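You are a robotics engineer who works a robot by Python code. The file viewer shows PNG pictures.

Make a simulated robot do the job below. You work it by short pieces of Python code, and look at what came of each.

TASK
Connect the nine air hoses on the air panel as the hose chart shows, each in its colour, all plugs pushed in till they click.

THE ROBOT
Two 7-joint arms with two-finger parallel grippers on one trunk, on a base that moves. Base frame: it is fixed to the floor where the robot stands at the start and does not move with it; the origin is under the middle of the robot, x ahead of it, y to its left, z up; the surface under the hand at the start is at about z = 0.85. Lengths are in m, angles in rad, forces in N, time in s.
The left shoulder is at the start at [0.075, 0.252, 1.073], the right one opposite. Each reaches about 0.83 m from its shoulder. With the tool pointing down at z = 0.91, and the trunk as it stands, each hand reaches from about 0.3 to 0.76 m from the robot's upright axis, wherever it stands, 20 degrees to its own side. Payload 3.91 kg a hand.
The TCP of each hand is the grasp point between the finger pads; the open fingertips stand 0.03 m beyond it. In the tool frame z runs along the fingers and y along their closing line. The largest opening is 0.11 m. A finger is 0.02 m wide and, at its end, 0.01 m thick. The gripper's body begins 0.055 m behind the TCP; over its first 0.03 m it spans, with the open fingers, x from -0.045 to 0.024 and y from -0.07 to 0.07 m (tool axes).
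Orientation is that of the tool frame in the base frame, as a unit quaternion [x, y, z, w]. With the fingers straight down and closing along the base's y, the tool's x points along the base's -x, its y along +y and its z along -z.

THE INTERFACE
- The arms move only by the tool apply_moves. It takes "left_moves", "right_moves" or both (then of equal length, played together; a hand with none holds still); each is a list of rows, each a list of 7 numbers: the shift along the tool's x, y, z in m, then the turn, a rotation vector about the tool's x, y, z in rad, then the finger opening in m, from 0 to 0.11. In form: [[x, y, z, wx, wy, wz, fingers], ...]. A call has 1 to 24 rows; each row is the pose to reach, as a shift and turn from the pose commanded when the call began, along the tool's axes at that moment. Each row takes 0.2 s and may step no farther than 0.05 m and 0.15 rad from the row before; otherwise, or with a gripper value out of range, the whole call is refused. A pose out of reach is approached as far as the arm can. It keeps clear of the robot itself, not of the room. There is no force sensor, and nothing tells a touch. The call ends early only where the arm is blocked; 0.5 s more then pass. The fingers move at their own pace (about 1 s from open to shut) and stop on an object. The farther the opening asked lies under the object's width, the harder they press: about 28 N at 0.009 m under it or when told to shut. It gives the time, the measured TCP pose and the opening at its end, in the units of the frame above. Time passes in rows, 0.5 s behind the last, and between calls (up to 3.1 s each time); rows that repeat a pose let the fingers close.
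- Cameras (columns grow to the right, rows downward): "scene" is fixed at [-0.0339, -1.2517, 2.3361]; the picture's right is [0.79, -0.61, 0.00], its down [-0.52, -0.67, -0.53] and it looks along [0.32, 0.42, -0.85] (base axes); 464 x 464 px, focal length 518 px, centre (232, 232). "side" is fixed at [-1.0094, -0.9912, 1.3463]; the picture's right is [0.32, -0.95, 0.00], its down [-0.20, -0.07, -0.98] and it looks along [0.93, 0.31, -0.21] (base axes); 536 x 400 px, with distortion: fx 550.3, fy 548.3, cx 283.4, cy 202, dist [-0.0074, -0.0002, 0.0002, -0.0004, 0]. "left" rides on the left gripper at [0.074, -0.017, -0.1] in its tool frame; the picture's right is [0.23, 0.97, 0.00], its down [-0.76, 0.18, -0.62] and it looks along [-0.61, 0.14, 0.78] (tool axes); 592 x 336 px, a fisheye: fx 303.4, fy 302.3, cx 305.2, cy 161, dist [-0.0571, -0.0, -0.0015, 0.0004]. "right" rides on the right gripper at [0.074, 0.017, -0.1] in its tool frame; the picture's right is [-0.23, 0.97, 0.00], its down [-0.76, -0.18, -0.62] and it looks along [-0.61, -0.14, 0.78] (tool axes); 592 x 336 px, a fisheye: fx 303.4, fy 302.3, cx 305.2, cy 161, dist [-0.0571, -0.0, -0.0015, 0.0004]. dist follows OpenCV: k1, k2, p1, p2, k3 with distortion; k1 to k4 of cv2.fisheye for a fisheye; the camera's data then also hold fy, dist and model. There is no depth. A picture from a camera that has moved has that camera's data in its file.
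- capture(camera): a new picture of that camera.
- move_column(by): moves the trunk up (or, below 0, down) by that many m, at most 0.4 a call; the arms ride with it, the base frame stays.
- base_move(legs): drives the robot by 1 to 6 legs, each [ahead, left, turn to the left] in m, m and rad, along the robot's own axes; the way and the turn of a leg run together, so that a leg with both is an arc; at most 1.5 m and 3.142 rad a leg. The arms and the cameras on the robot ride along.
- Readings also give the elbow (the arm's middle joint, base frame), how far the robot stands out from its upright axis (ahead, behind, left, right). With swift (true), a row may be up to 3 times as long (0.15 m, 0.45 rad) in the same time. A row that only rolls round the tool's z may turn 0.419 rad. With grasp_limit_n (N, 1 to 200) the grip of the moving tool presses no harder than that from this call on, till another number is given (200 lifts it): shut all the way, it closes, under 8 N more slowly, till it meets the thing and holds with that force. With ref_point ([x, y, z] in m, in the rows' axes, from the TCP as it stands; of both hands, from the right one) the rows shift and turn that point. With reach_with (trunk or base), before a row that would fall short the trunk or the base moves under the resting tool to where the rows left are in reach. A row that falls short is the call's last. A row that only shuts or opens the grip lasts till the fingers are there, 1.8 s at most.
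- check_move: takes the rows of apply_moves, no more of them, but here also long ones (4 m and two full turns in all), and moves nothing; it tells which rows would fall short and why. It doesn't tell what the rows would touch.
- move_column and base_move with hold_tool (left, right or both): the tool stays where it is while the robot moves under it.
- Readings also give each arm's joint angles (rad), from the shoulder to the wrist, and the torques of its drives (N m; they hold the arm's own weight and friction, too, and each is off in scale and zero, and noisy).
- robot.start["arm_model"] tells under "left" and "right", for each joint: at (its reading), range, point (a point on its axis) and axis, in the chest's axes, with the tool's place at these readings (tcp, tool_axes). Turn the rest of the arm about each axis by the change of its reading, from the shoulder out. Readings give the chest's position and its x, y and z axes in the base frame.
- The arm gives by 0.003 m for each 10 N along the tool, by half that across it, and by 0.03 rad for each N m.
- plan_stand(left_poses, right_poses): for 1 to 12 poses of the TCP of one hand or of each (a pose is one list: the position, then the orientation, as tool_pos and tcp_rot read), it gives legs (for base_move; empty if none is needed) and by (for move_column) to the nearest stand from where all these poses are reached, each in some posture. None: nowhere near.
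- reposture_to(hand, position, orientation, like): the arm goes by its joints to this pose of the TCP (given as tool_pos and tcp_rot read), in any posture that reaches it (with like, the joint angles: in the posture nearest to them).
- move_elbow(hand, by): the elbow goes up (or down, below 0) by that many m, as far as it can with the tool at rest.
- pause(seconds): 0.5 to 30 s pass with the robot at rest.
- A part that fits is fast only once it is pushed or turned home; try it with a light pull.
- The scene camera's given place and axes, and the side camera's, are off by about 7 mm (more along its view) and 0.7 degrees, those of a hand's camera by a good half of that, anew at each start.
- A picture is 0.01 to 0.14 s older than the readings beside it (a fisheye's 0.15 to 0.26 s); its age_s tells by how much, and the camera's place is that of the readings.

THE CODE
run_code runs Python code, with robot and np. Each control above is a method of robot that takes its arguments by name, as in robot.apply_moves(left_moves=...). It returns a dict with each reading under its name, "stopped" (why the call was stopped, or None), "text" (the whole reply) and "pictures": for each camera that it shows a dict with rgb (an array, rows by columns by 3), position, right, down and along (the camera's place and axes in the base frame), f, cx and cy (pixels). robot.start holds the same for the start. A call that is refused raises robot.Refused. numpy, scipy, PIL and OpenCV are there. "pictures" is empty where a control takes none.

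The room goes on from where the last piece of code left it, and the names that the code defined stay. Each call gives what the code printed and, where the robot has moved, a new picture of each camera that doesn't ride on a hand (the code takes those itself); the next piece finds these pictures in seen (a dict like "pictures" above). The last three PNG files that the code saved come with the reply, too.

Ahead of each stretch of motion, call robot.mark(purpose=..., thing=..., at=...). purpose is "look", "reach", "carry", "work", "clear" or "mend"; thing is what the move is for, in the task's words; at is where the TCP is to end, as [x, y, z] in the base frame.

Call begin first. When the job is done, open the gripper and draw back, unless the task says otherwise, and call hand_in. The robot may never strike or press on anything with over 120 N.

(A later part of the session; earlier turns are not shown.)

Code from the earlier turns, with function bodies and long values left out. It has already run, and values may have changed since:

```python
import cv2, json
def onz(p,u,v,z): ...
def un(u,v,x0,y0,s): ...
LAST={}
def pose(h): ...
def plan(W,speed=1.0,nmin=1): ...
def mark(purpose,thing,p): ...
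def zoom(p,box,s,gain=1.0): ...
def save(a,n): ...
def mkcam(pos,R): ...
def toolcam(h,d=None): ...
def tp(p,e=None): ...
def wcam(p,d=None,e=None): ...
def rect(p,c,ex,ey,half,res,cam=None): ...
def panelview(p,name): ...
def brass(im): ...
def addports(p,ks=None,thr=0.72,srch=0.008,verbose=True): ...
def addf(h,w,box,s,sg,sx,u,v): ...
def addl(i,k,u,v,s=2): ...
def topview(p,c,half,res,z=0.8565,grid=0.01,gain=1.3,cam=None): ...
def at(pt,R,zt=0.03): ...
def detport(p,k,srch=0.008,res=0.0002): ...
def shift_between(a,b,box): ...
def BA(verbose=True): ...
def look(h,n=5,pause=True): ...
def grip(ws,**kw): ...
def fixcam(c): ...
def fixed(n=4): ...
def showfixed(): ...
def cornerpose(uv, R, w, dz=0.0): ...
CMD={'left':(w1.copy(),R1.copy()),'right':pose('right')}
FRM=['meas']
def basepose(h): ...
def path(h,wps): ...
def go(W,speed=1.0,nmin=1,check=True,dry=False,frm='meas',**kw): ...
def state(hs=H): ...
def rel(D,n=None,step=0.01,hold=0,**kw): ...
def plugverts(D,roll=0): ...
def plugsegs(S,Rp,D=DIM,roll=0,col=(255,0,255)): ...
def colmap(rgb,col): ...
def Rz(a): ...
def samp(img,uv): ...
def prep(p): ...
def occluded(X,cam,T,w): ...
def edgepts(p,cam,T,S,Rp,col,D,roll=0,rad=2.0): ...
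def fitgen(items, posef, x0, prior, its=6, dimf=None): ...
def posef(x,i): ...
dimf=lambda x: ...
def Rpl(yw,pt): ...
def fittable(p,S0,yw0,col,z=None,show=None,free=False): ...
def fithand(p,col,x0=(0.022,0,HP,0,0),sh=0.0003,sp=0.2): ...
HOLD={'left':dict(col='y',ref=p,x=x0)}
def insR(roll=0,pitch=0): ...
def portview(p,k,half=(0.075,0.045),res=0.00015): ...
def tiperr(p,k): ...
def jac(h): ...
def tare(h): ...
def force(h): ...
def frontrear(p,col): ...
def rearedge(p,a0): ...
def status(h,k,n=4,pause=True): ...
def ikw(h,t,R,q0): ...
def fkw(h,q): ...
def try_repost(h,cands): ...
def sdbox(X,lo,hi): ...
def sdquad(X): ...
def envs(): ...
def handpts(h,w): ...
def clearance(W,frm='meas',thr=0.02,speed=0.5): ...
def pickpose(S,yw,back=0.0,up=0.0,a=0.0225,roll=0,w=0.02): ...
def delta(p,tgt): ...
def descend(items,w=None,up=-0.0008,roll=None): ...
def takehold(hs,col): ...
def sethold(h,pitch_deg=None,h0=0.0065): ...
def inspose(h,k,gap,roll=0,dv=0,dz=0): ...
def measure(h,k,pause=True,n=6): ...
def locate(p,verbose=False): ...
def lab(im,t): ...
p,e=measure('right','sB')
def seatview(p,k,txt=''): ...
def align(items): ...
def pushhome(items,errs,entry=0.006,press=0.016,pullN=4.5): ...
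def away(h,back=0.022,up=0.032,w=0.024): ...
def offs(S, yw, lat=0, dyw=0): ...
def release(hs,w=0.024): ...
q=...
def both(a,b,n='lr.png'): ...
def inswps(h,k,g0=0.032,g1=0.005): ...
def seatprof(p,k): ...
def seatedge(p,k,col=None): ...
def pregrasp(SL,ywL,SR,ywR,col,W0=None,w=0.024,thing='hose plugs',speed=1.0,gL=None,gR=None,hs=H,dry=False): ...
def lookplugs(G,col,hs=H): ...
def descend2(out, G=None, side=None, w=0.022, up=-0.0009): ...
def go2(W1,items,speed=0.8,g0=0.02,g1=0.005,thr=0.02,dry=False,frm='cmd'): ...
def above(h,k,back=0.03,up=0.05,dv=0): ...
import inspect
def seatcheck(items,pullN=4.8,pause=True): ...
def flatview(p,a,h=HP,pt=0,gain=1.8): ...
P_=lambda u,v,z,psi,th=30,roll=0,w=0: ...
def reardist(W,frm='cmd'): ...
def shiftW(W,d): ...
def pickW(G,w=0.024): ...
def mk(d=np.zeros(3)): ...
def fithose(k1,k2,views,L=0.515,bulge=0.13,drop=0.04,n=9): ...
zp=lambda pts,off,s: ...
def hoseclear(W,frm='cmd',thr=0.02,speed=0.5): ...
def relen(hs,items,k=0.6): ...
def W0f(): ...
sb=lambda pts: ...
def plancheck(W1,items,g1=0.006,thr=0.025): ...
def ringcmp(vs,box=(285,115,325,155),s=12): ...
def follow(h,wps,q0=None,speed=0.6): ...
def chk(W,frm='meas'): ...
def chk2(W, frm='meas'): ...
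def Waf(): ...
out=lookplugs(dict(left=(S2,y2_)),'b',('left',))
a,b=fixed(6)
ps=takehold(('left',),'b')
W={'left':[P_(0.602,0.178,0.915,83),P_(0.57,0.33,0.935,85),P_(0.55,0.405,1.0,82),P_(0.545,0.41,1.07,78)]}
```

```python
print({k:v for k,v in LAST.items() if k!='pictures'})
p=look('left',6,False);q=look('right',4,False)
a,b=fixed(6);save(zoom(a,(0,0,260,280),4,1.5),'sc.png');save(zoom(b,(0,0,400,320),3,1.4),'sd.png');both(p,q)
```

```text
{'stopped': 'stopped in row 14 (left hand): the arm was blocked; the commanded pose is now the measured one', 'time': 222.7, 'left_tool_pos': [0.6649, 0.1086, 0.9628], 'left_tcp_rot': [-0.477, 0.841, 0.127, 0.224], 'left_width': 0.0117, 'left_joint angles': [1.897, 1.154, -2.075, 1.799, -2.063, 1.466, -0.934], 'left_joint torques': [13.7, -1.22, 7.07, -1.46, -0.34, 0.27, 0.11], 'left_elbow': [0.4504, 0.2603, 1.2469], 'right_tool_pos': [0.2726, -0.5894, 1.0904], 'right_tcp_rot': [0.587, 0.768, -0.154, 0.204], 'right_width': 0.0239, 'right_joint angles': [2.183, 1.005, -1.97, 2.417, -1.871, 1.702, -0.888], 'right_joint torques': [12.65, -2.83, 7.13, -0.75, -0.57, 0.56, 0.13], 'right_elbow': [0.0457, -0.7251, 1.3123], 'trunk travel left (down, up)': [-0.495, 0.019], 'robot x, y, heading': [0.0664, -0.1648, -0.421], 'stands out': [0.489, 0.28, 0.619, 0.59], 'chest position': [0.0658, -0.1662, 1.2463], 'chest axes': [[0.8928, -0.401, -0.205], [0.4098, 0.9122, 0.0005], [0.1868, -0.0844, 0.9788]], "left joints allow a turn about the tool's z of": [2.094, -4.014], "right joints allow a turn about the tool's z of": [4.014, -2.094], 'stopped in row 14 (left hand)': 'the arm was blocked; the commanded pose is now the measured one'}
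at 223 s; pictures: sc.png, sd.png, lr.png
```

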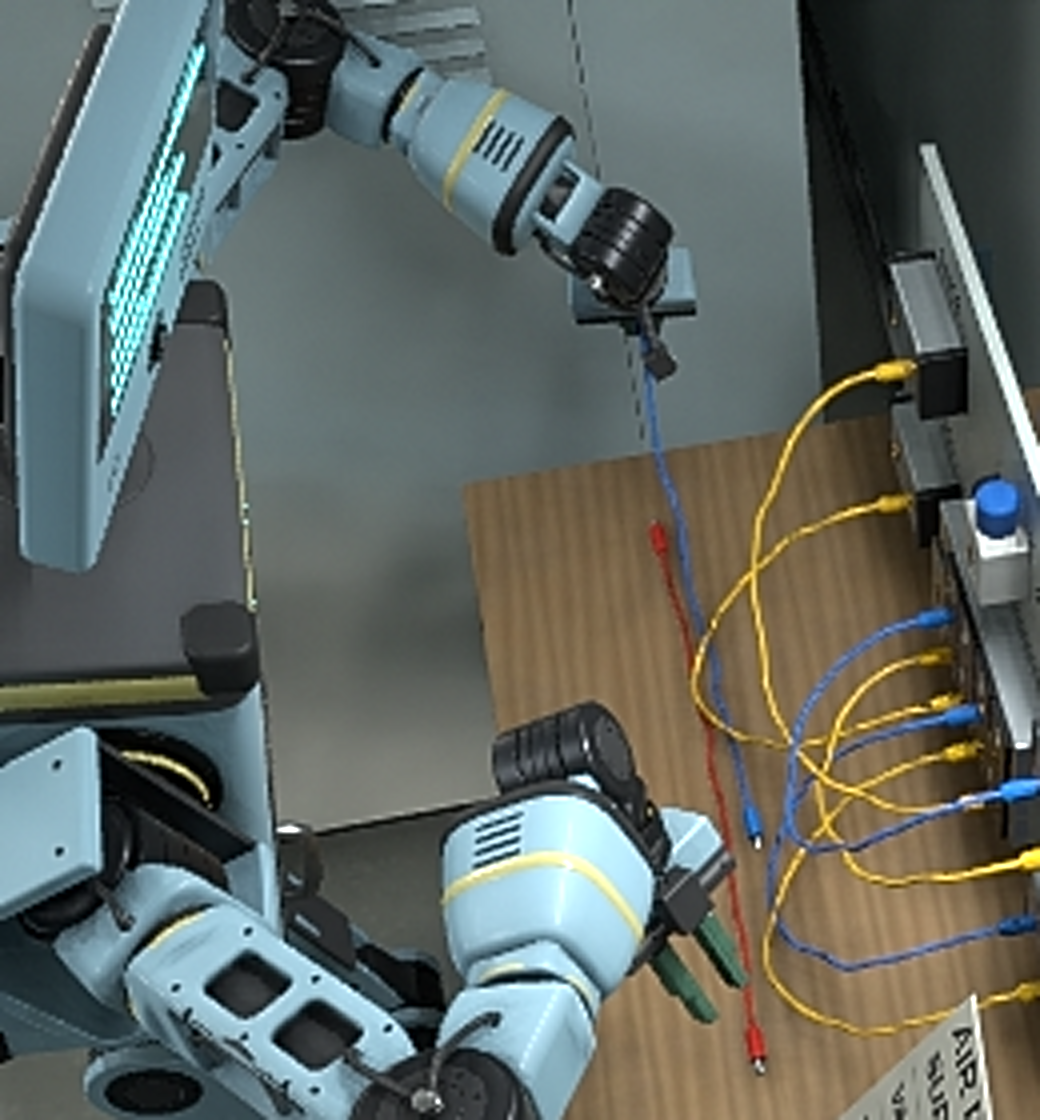

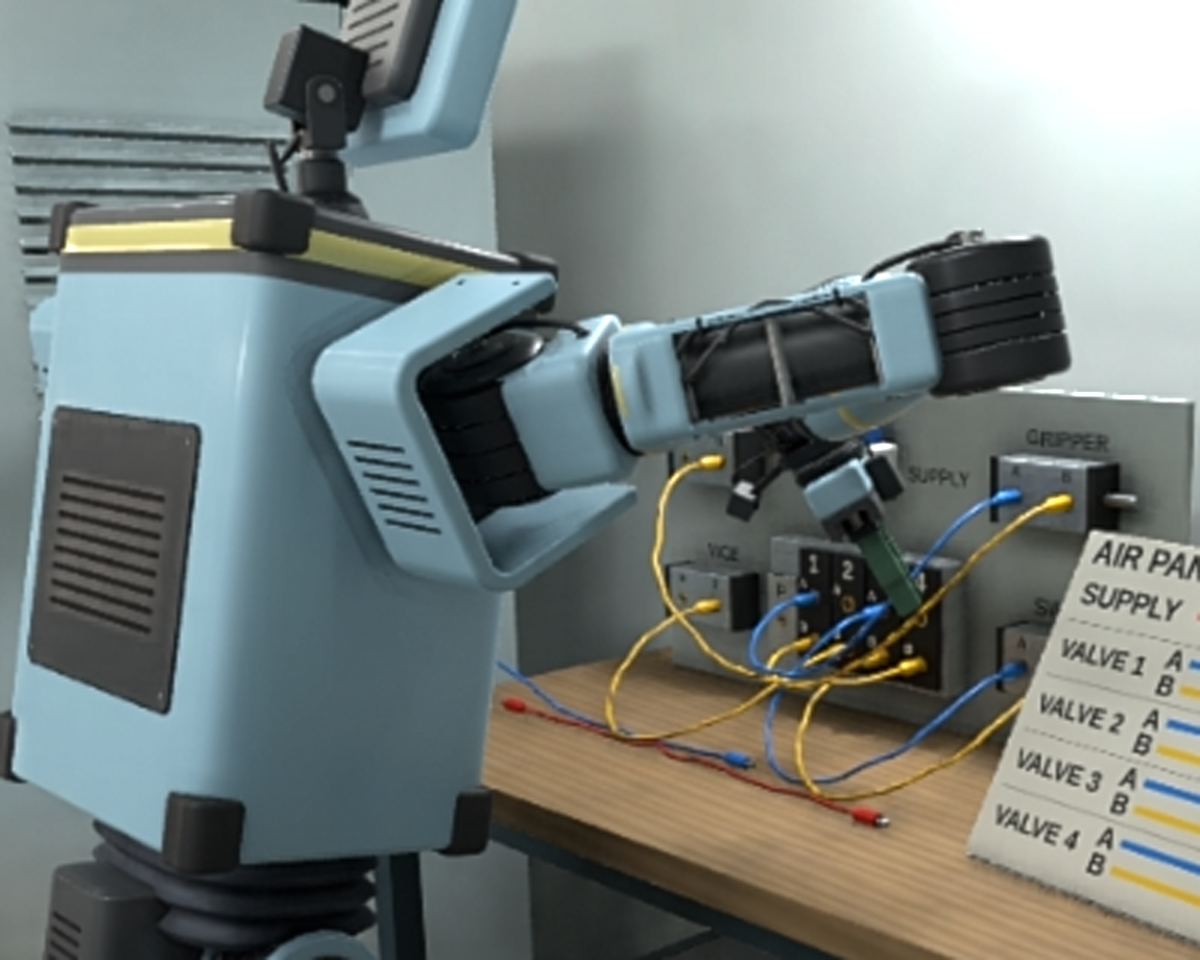

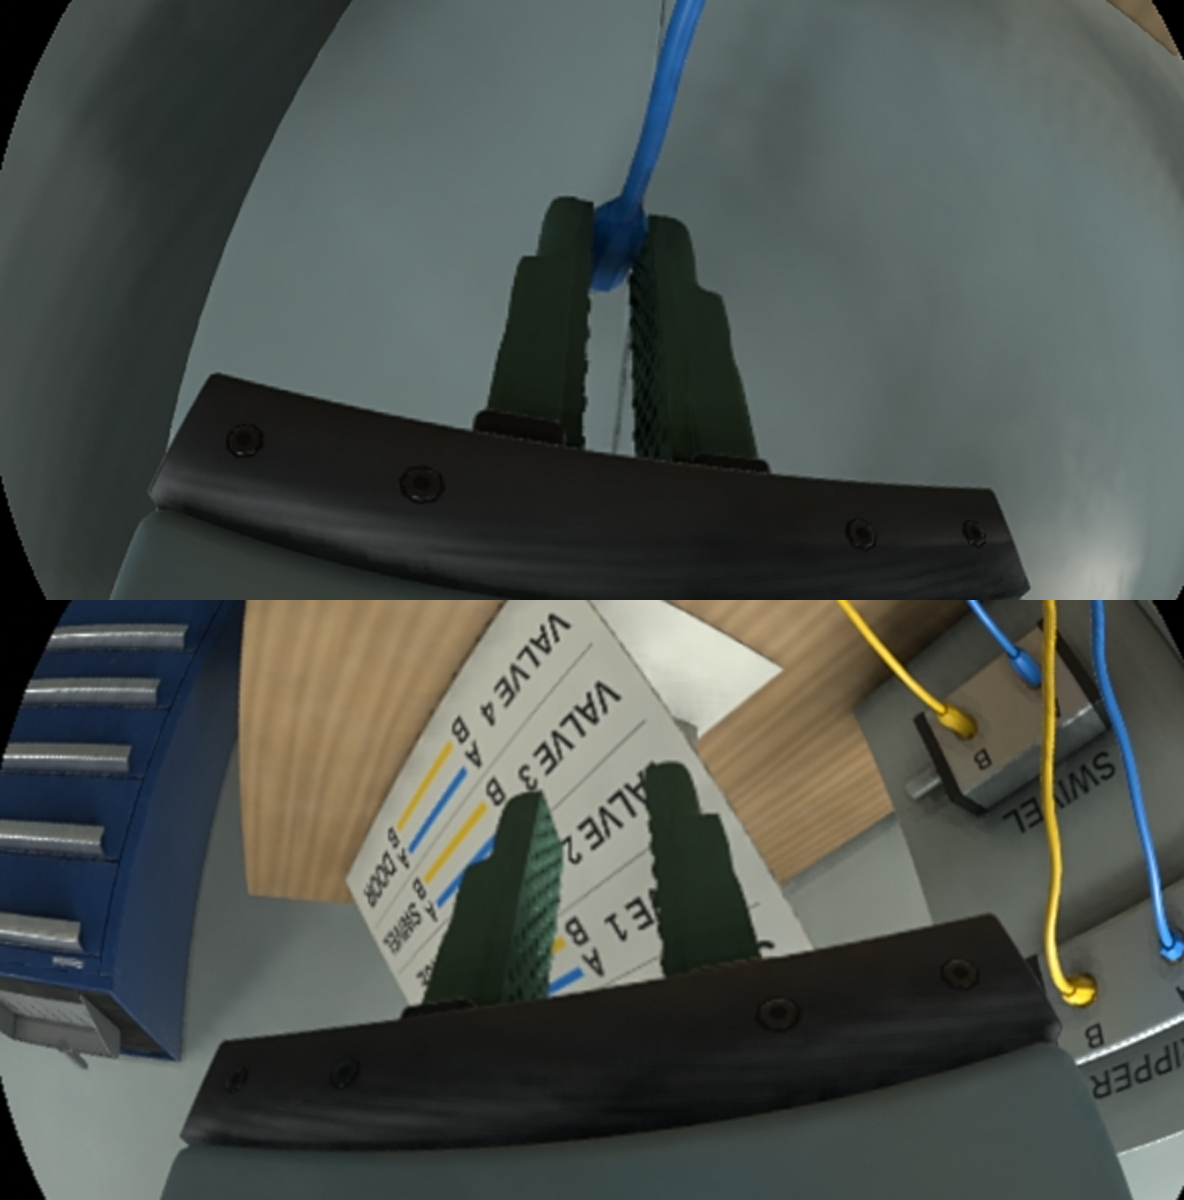

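```python
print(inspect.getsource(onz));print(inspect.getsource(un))
def ray(cam,uv): return np.array(cam['position']),un(cam,np.array([uv],float))[0]
def tri2(r1,r2,dims=2):
    (o1,d1),(o2,d2)=r1,r2;t=np.linalg.lstsq(np.stack([d1[:dims],-d2[:dims]],1),(o2-o1)[:dims],rcond=None)[0];return o1+t[0]*d1,o2+t[1]*d2
print('floor line',[onz(a,uv,0.0).round(3) for uv in zp([(310,833),(470,806)],(0,0),4)])
for s1 in zp([(800,5),(820,410)],(0,0),4):
    for s2 in zp([(492,120),(516,630)],(0,0),3): print('edge',[x.round(3) for x in tri2(ray(a,s1),ray(b,s2))])
cl=wcam(p)
for s1 in zp([(572,10),(642,430)],(0,0),4):
    for s2 in zp([(662,20),(618,440)],(0,0),2): print('door gap',[x.round(3) for x in tri2(ray(a,s1),ray(cl,s2))])
save(zoom(a,(0,0,240,130),6,1.8),'sc.png')
```

```text
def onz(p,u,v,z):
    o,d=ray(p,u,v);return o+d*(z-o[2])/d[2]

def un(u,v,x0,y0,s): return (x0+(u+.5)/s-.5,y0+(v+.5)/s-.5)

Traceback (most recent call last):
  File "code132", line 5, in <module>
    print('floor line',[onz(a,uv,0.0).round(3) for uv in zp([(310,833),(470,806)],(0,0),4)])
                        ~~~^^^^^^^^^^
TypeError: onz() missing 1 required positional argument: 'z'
at 223 s; pictures: none, as the robot has not moved
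```

```python
import linecache,re
hits=[]
for k,v in linecache.cache.items():
    if k.startswith('code') and len(v)>2:
        src=''.join(v[2])
        for m in re.finditer(r'^def (ray|both|chk|follow|zp|sb|mk|relen)\(.*?(?=^\S)',src+'\nX',re.S|re.M): hits.append((k,m.group(0)))
for k,s_ in hits:
    if s_.startswith('def ray'): print(k,s_)
```

```text
code3 def ray(p,u,v):
    fx=p['f'];fy=p.get('fy',fx)
    x=(u-p['cx'])/fx;y=(v-p['cy'])/fy
    m=p.get('model')
    if m=='fisheye':
        k=p['dist'];rd=np.hypot(x,y);t=rd
        for i in range(20):
            t=rd/(1+k[0]*t**2+k[1]*t**4+k[2]*t**6+k[3]*t**8)
        d=np.array([x/rd*np.sin(t),y/rd*np.sin(t),np.cos(t)])
    elif m=='radial':
        K=np.array([[fx,0,p['cx']],[0,fy,p['cy']],[0,0,1]])
        q=cv2.undistortPoints(np.array([[[u,v]]],float),K,np.array(p['dist']))[0,0]
        d=np.array([q[0],q[1],1])
    else: d=np.array([x,y,1])
    d=camR(p)@d
    return np.array(p['position']),d/np.linalg.norm(d)

code132 def ray(cam,uv): return np.array(cam['position']),un(cam,np.array([uv],float))[0]
at 223 s; pictures: none, as the robot has not moved
```

```python
exec([s_ for k,s_ in hits if k=='code3' and s_.startswith('def ray')][0])
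print('floor line',[onz(a,*uv,0.0).round(3) for uv in zp([(310,833),(470,806)],(0,0),4)])
for s1 in zp([(800,5),(820,410)],(0,0),4):
    for s2 in zp([(492,120),(516,630)],(0,0),3): print('edge',[x.round(3) for x in tri2(ray(a,*s1),ray(b,*s2))])
cl=wcam(p)
for s1 in zp([(572,10),(642,430)],(0,0),4):
    for s2 in zp([(662,20),(618,440)],(0,0),2): print('door gap',[x.round(3) for x in tri2(ray(a,*s1),ray(cl,*s2))])
save(zoom(a,(0,0,240,130),6,1.8),'sc.png')
```

```text
floor line [array([0.011, 0.558, 0.   ]), array([0.228, 0.554, 0.   ])]
edge [array([0.744, 0.483, 1.184]), array([0.744, 0.483, 1.521])]
edge [array([0.744, 0.488, 1.181]), array([0.744, 0.488, 0.864])]
edge [array([0.735, 0.47 , 0.706]), array([0.735, 0.47 , 1.52 ])]
edge [array([0.735, 0.475, 0.702]), array([0.735, 0.475, 0.868])]
door gap [array([0.545, 0.506, 1.195]), array([0.545, 0.506, 0.702])]
door gap [array([0.545, 0.5  , 1.199]), array([0.545, 0.5  , 0.964])]
door gap [array([0.544, 0.521, 0.671]), array([0.544, 0.521, 0.684])]
door gap [array([0.543, 0.514, 0.677]), array([0.543, 0.514, 0.961])]
at 223 s; pictures: sc.png
```

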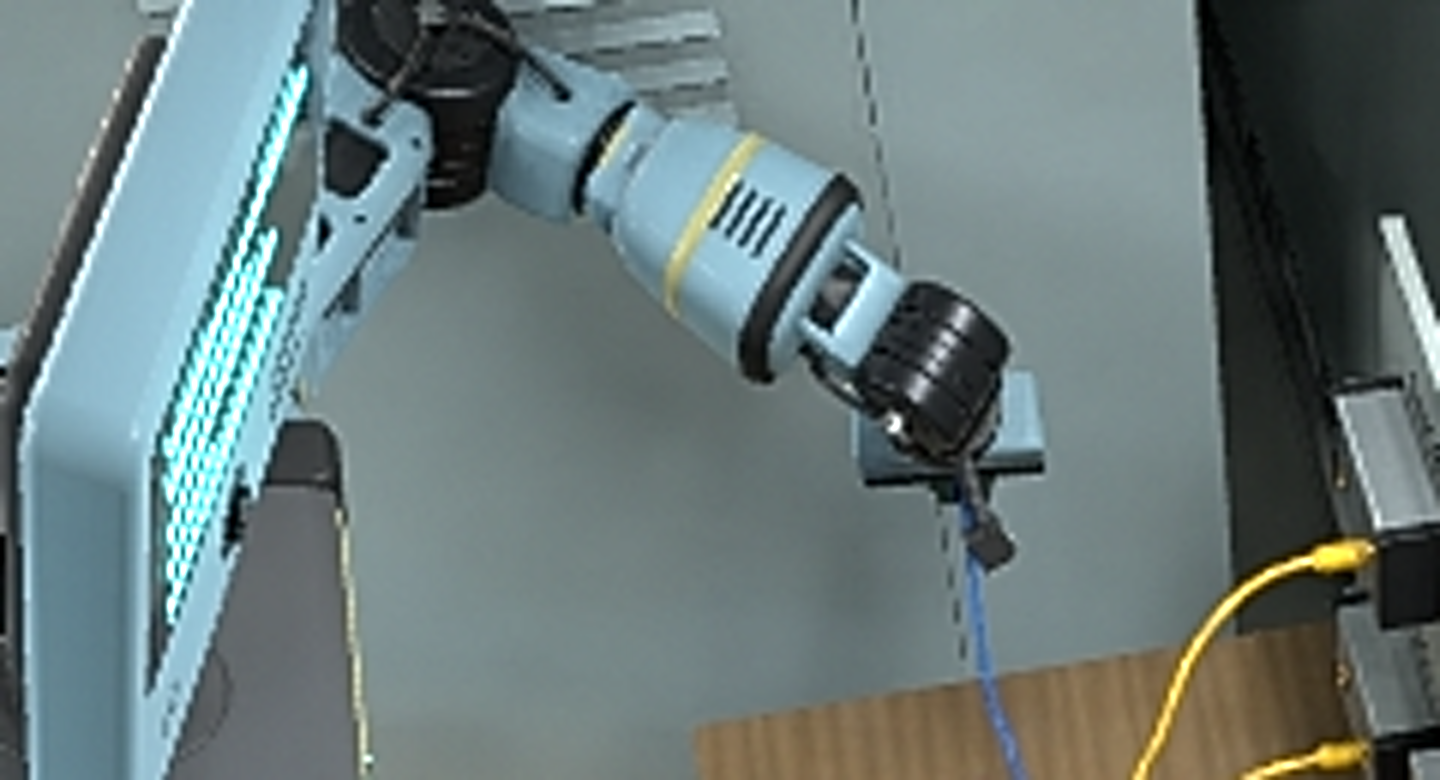

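```python
_envs0=envs
def envs():
    B=_envs0();B['lockers']=((-1,.482,0),(0.78,1,2));return B   # 0.50 less the elbow's extra 18 mm
save(topview(a,(0.58,-0.05),(0.35,0.14),0.0005,z=0.8565,grid=0.05,cam=a),'a.png')
save(np.hstack([zoom(a,(150,80,290,280),5,1.3),cv2.resize(zoom(b,(190,120,380,310),5,1.4),(1000,1000))]),'sc.png')
```

```text
at 223 s; pictures: a.png, sc.png
```

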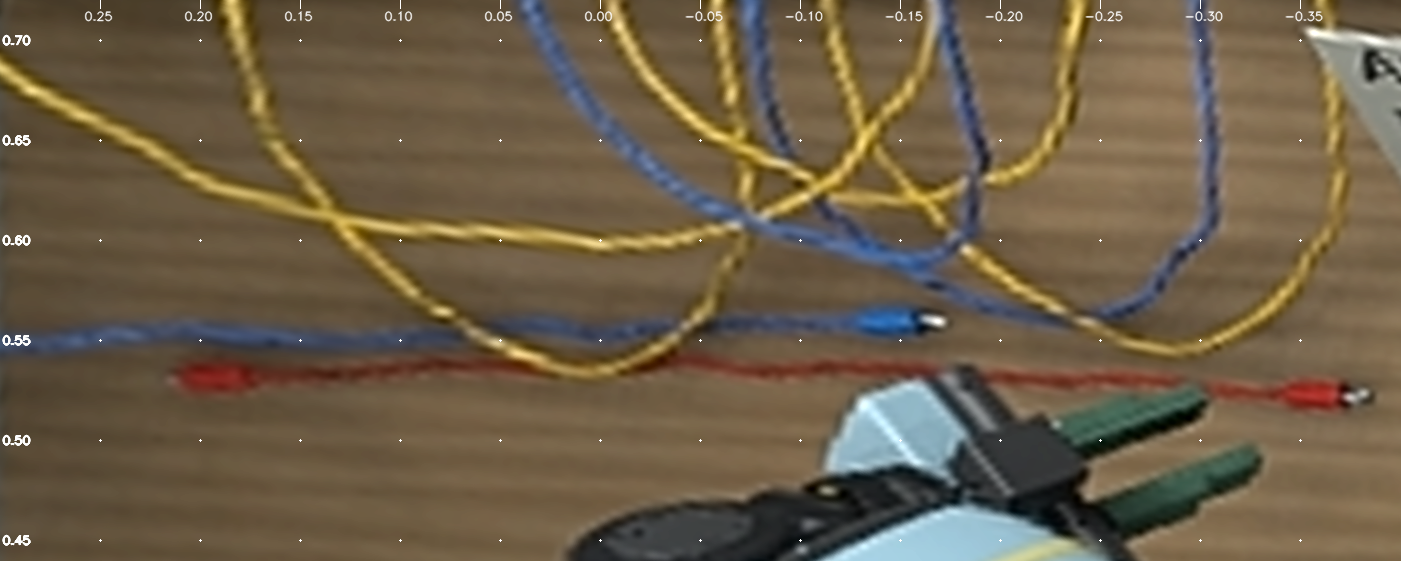

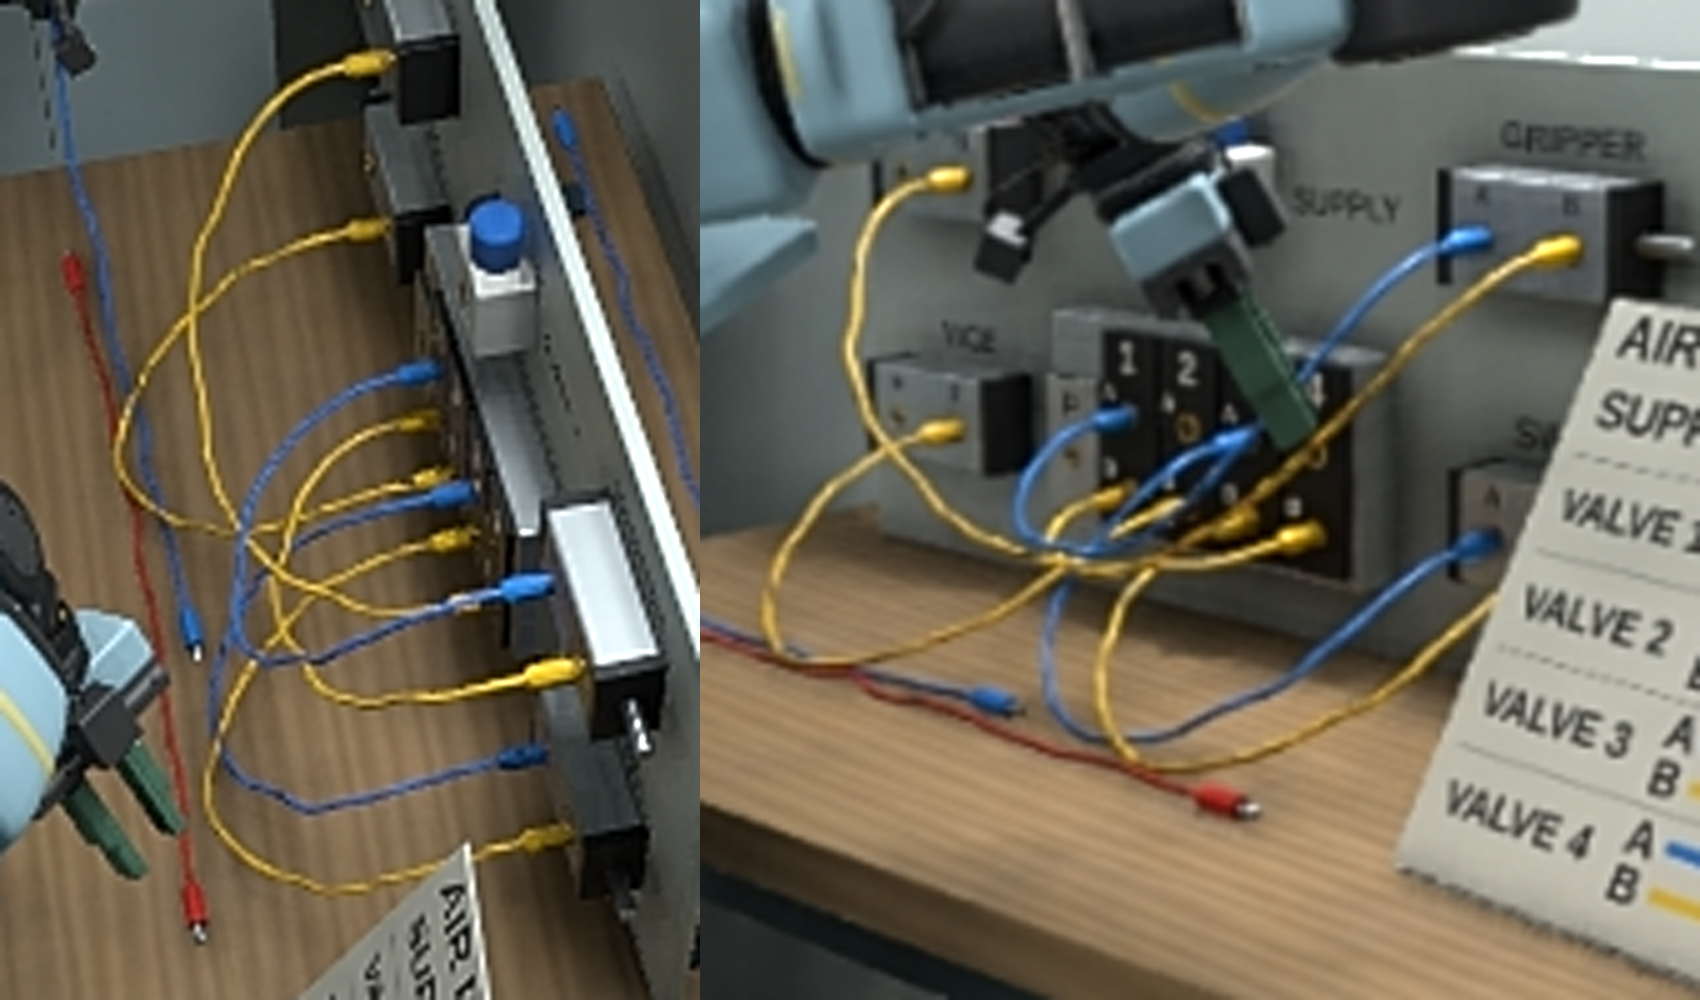

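```python
fithose('3A','sA',[(a,zp([(390,505),(340,520),(295,548),(255,600),(228,660),(215,720),(230,770),(270,795),(310,808),(380,790),(450,773)],(150,80),5)),(b,sb([(1180,462),(1135,495),(1100,540),(1060,590),(1047,650),(1055,705),(1090,738),(1150,735),(1220,705),(1290,678),(1350,635),(1420,575)]))],drop=0.09,bulge=0.16)
S3,y3_=(0.562,-0.162),np.radians(-89);w=0.024
for dy in (0,10,15):
    g=offs(S3,y3_,0,dy);pg=pickpose(*g,0.004,0.022)
    W={'right':[P_(0.475,-0.27,1.02,-65,w=w),(pg[0]+[-0.065,-0.01,0.035],pg[1],w),(pg[0]+[-0.025,0,0.006],pg[1],w),(*pg,w),(*pickpose(*g),w)]}
    print(dy);hoseclear(W,frm='meas',thr=0.015);clearance(W,thr=0.05);print(chk(W))
```

```text
3A sA cost 7.3
[[0.727, -0.167, 0.981], [0.681, -0.155, 0.966], [0.642, -0.146, 0.933], [0.609, -0.147, 0.894], [0.581, -0.176, 0.862], [0.562, -0.222, 0.853], [0.566, -0.272, 0.866], [0.592, -0.312, 0.887], [0.634, -0.333, 0.906], [0.679, -0.342, 0.932], [0.727, -0.353, 0.95]]
0
right hoses: {('3A', 'finger'): (0.009, '24/25'), ('4B', 'body'): (-0.001, '22/25'), ('4B', 'wrist'): (-0.013, '25/25'), ('4B', 'finger'): (-0.0, '24/25'), ('1A', 'body'): (-0.002, '25/25'), ('1A', 'finger'): (0.014, '23/25')}
right clear: {} end q [ 1.6  -0.12 -1.98  1.18 -1.71  1.66 -0.21] el [ 0.47 -0.31  1.17]
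every row is in reach
10
right hoses: {('3A', 'finger'): (0.011, '24/25'), ('4B', 'body'): (-0.001, '25/25'), ('4B', 'wrist'): (0.002, '25/25'), ('4B', 'finger'): (0.004, '23/25'), ('1A', 'body'): (0.0, '25/25')}
right clear: {} end q [ 1.62 -0.1  -2.    1.27 -1.78  1.63 -0.3 ] el [ 0.47 -0.31  1.18]
every row is in reach
15
right hoses: {('3A', 'finger'): (0.012, '24/25'), ('4B', 'body'): (-0.0, '24/25'), ('4B', 'wrist'): (0.009, '25/25'), ('4B', 'finger'): (0.007, '23/25'), ('1A', 'body'): (-0.0, '25/25')}
right clear: {} end q [ 1.62 -0.09 -2.01  1.32 -1.81  1.62 -0.34] el [ 0.47 -0.31  1.18]
every row is in reach
at 223 s; pictures: scene, side
```

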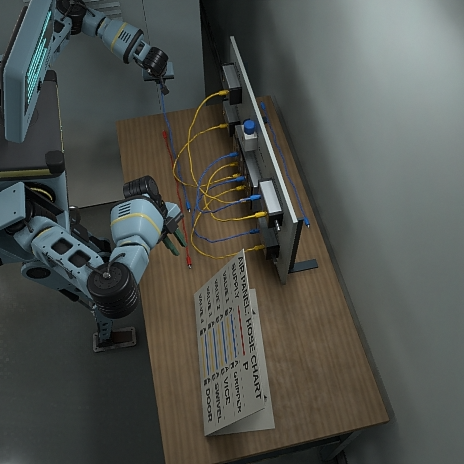

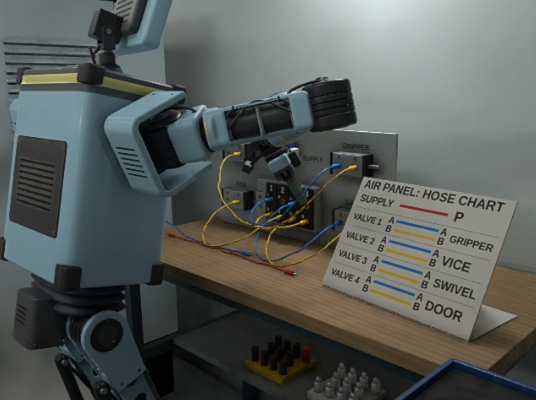

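```python
g=offs(S3,y3_,0,5);pg=pickpose(*g,0.004,0.022)
W={'right':[P_(0.475,-0.27,1.02,-65,w=w),(pg[0]+[-0.065,-0.01,0.035],pg[1],w),(pg[0]+[-0.025,0,0.006],pg[1],w),(*pg,w)]}
mark('reach','right plug of the third blue hose',W['right'][-1][0]);go(W,speed=0.7)
out=lookplugs(dict(right=(S3,y3_)),'b',('right',))
a,b=fixed(6);save(np.hstack([zoom(a,(150,80,290,280),5,1.3),cv2.resize(zoom(b,(190,120,380,310),5,1.4),(1000,1000))]),'sc.png')
```

```text
rows 17 t 226.4
right [ 0.5603 -0.1271  0.9035] [-83.8   0.1  -0.3] err [0.3 2.2 0.2] [1. 5. 3.] w 0.0239 q [ 1.67 -0.12 -2.    1.25 -1.68  1.66 -0.26] el [ 0.47 -0.3   1.19] tq [19.21, -1.33, 7.04, -0.12, -0.45, 0.67, 0.19]
no ports seen
right shoulder [ 0.5627 -0.1598  0.8568] yaw -88.9 pitch -0.0 rms 0.17 115 | in hand mm [ 26.3  -1.7 -15.9] yaw -5.1
at 227 s; pictures: scene, side, a.png, lr.png, sc.png
```

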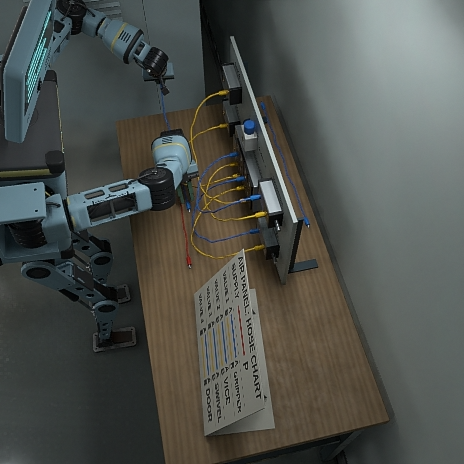

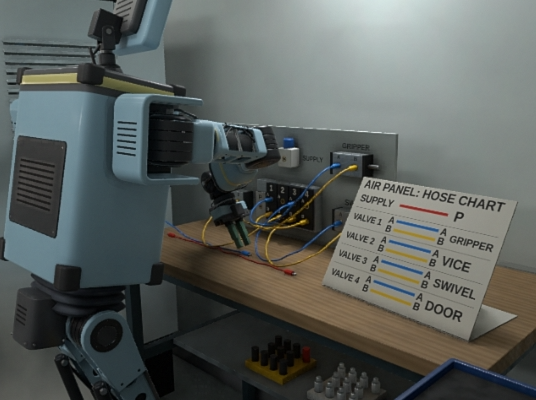

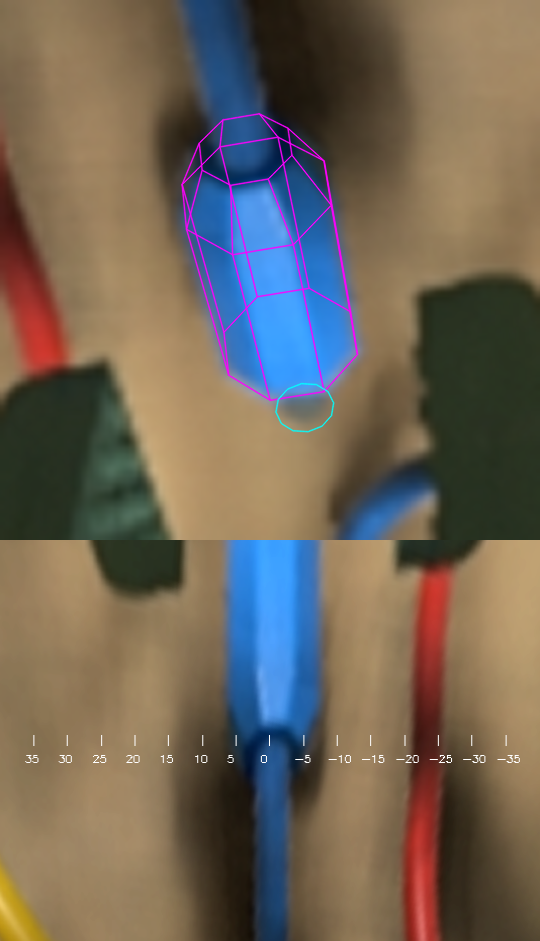

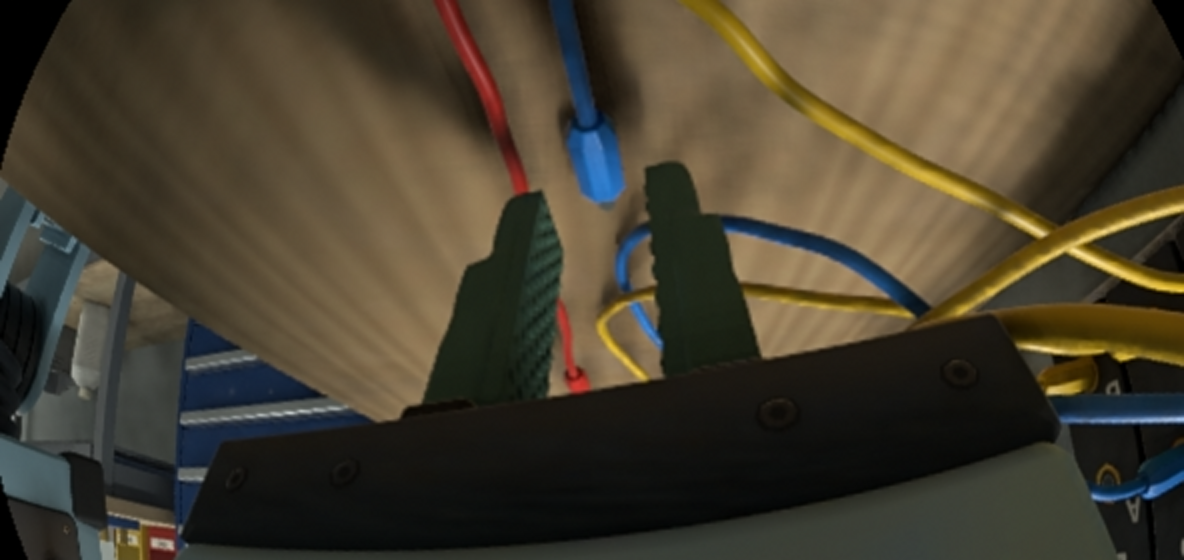

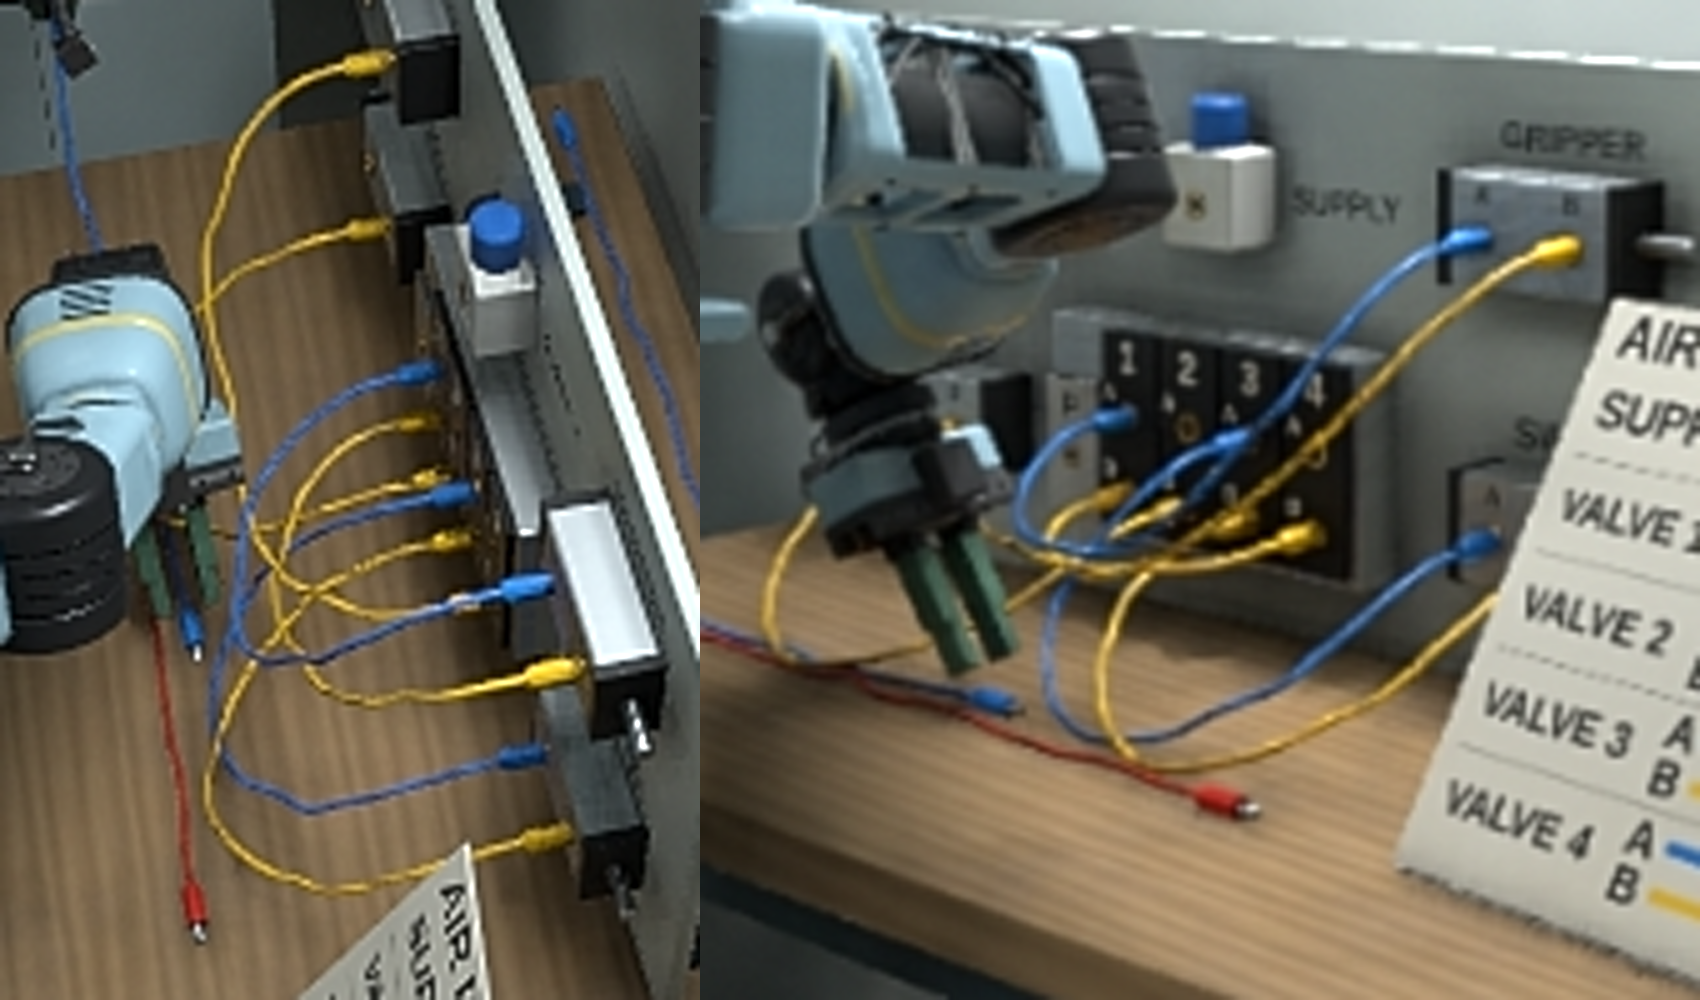

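```python
descend2(out,G={'right':offs(out['right'][1],out['right'][2],0.0015,2)},w=0.021)
ps=takehold(('right',),'b');p=look('left',6,False);af,ar=frontrear(p,'b');print('left',af,ar,af-ar)
save(np.hstack([flatview(p,af,gain=2.5),flatview(HOLD['right']['ref'],HOLD['right']['af0'])]),'a.png')
```

```text
rows 3 t 227.8
right [ 0.562  -0.1311  0.8813] [-86.9   0.    0.4] err [-1.2 -0.1  0.9] [ 1. -7.  0.] w 0.0206 q [ 1.62 -0.13 -2.02  1.19 -1.7   1.63 -0.23] el [ 0.47 -0.3   1.18] tq [16.55, -2.12, 6.05, 0.0, -0.15, 0.37, 0.17]
right pushes with N [-1.   0.3 -4.2]
grip {'right': 0.0121} None
right pushes with N [-0.4  0.4 -3.6]
right in hand: shoulder mm [23.24  0.18  6.71] yaw,pitch [0.3 0.8] +- [0.51 0.15 0.29] [0.4 0.6] tip [35.23  0.24  6.88] rms 0.22 69
   corner z 0.8497 front,rear 24.09 -5.4 len 29.5 pitch deg -0.4
left 0.021980634977017213 -0.006780416086261499 0.02876105106327871
at 229 s; pictures: scene, side, a.png
```

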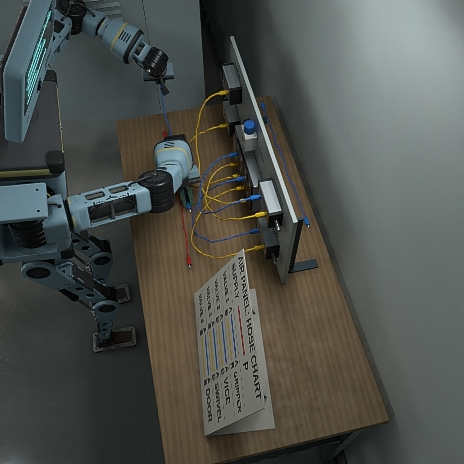

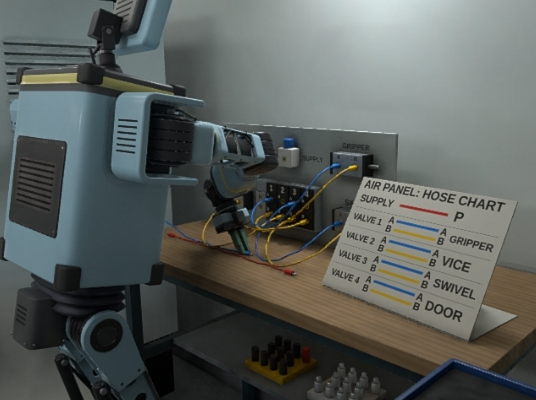

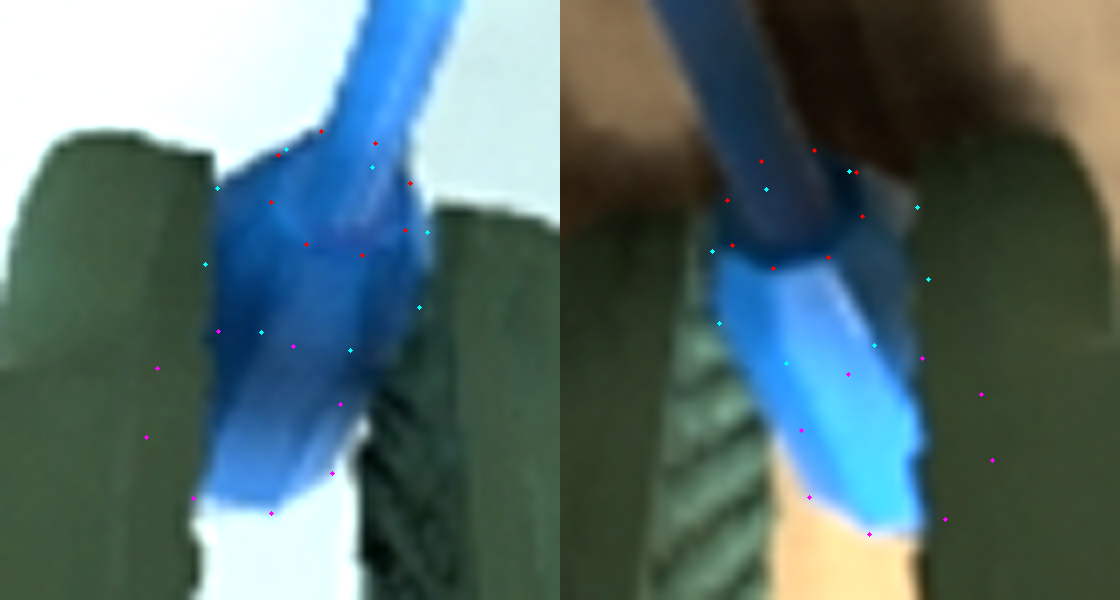

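```python
HOLD['left'].update(af0=0.0225,ar0=-0.0068,ar=-0.0068);sethold('left',0,0.0059);sethold('right',0,0.0063)
items={'left':'vA','right':'2A'}
W1={'left':[P_(0.555,0.362,0.94,85),P_(0.485,0.29,0.912,86),P_(0.49,0.23,1.0,70),P_(0.60,0.185,1.06,22),above('left','vA',0.015,0.04)],
    'right':[P_(0.553,-0.14,0.90,-87),P_(0.475,-0.205,0.912,-87),P_(0.485,-0.20,1.03,-68),P_(0.61,-0.145,1.11,-18),above('right','2A',0.012,0.05)]}
plancheck(W1,items,thr=0.03);print(follow('left',W1['left']+inswps('left','vA')))
```

```text
left a 23.6 tip h 5.9 pitch 0.0
right a 24.3 tip h 6.3 pitch 0.0
[0.507 0.503 0.503 0.505 0.505 0.498 0.482 0.464 0.447 0.434 0.424 0.414 0.404 0.393 0.383 0.372 0.361 0.35  0.339 0.326 0.311 0.295 0.284 0.278 0.277 0.276
 0.276 0.276]
left hoses: {('4B', 'body'): (0.025, '39/46')}
right hoses: {('3A', 'finger'): (0.012, '1/46'), ('2B', 'body'): (0.024, '1/46'), ('2B', 'finger'): (0.024, '1/46'), ('4B', 'cam'): (0.024, '2/46'), ('4B', 'body'): (-0.001, '1/46'), ('4B', 'wrist'): (-0.005, '1/46'), ('4B', 'finger'): (0.008, '1/46'), ('1A', 'body'): (0.001, '1/46'), ('1A', 'finger'): (0.022, '2/46')}
left clear: {'vice': (0.004, 'finger', '46/46'), 'vrod': (0.028, 'finger', '46/46'), 'lockers': (-0.0, 'arm', '1/46'), 'plugdB': (0.027, 'body', '46/46')} end q [ 1.85  0.75 -2.    1.55 -1.97  0.86 -2.13] el [0.41 0.34 1.25]
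right clear: {'valve': (0.005, 'finger', '46/46'), 'supply': (0.025, 'body', '46/46')} end q [ 1.83  0.09 -1.89  1.26 -1.95  1.12 -1.79] el [ 0.49 -0.37  1.25]
23 every row is in reach
maxerr 0.000 margins [0.89 1.19 0.44 0.19 0.71 0.32 0.93] elbow vmax 0.42 zmax 1.29
at 229 s; pictures: scene, side
```

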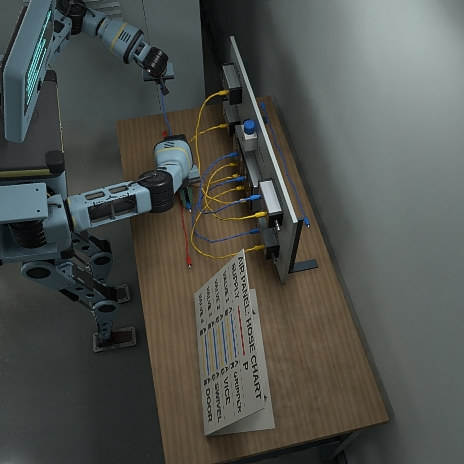

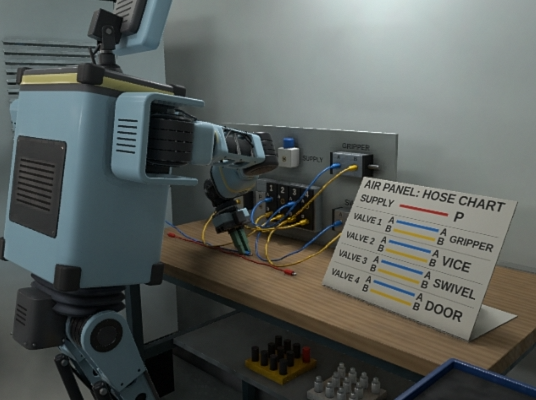

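```python
def elbows(h,wps,speed=0.8,frm='meas'):
    FRM[0]=frm;pas,S,n=plan({h:wps},speed);q=np.array(LAST[h+'_joint angles']);o=[]
    for t,R,w_ in zip(*S[h]): q,e=ikw(h,t,R,q);o.append(fkw(h,q)[2][3][1])
    return np.round(o,3)
Wx={'left':[P_(0.556,0.36,0.94,85),P_(0.495,0.262,0.912,87),P_(0.51,0.185,1.0,72)],'right':[P_(0.553,-0.142,0.90,-87),P_(0.475,-0.232,0.912,-87),P_(0.48,-0.215,1.02,-70)]}
e=elbows('left',Wx['left']);print(e,reardist(Wx))
if e.max()<0.423:
    mark('carry','third blue hose out from under the yellow loop',Wx['left'][-1][0]);go(Wx,speed=0.6,frm='cmd');print(LAST['stands out'])
    a,b=fixed(6);save(np.hstack([zoom(a,(130,80,290,280),5,1.3),cv2.resize(zoom(b,(150,120,380,310),5,1.4),(1210,1000))]),'sc.png')
```

```text
[0.419 0.415 0.412 0.409 0.402 0.392 0.385 0.379 0.374 0.369] [0.508 0.503 0.504 0.507 0.507 0.495 0.474 0.455 0.435 0.418 0.402]
rows 14 t 232.4
left [0.5092 0.1826 1.0015] [72.1  0.2  0.2] err [-0.8 -2.4  1.5] [-2.  4.  2.] w 0.0117 q [ 1.92  0.87 -1.99  2.2  -1.96  1.71 -0.54] el [0.38 0.37 1.26] tq [13.71, -1.09, 6.58, -0.24, -0.36, 0.35, 0.13]
right [ 0.4777 -0.2147  1.0201] [-70.2   0.1   0.2] err [-2.3  0.3  0.1] [ 2. -3. -3.] w 0.0121 q [ 1.95  0.22 -1.91  2.03 -1.62  1.74 -0.12] el [ 0.48 -0.41  1.29] tq [16.26, -0.09, 7.37, -0.55, -0.32, 0.77, 0.17]
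[0.435, 0.28, 0.561, 0.365]
at 232 s; pictures: scene, side
```

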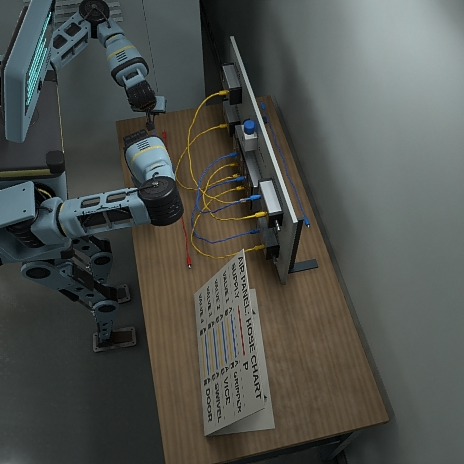

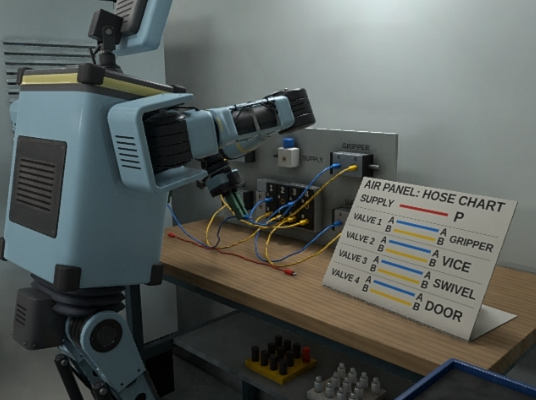

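```python
save(zoom(b,(150,150,340,290),6,1.4),'sd.png')
W1={'left':[P_(0.545,0.18,1.05,52),P_(0.62,0.175,1.06,18),above('left','vA',0.015,0.04)],
    'right':[P_(0.525,-0.19,1.085,-50),P_(0.62,-0.14,1.11,-15),above('right','2A',0.012,0.05)]}
plancheck(W1,items,thr=0.03);print(elbows('left',W1['left']+inswps('left','vA')))
```

```text
[0.396 0.388 0.378 0.368 0.357 0.345 0.332 0.319 0.3   0.282 0.277 0.276 0.276]
left hoses: {('4B', 'body'): (0.025, '20/26')}
right hoses: {('3A', 'finger'): (0.027, '23/26'), ('1A', 'finger'): (0.028, '23/26')}
left clear: {'vice': (0.004, 'finger', '26/26'), 'vrod': (0.028, 'finger', '26/26'), 'plugdB': (0.027, 'body', '26/26')} end q [ 1.85  0.75 -1.99  1.55 -1.98  0.87 -2.13] el [0.41 0.34 1.25]
right clear: {'valve': (0.005, 'finger', '26/26'), 'supply': (0.025, 'body', '26/26')} end q [ 1.84  0.09 -1.89  1.27 -1.95  1.12 -1.79] el [ 0.49 -0.37  1.25]
14 every row is in reach
[0.371 0.374 0.377 0.381 0.384 0.387 0.39  0.39  0.383 0.372 0.368 0.363 0.349]
at 232 s; pictures: scene, side, sd.png
```

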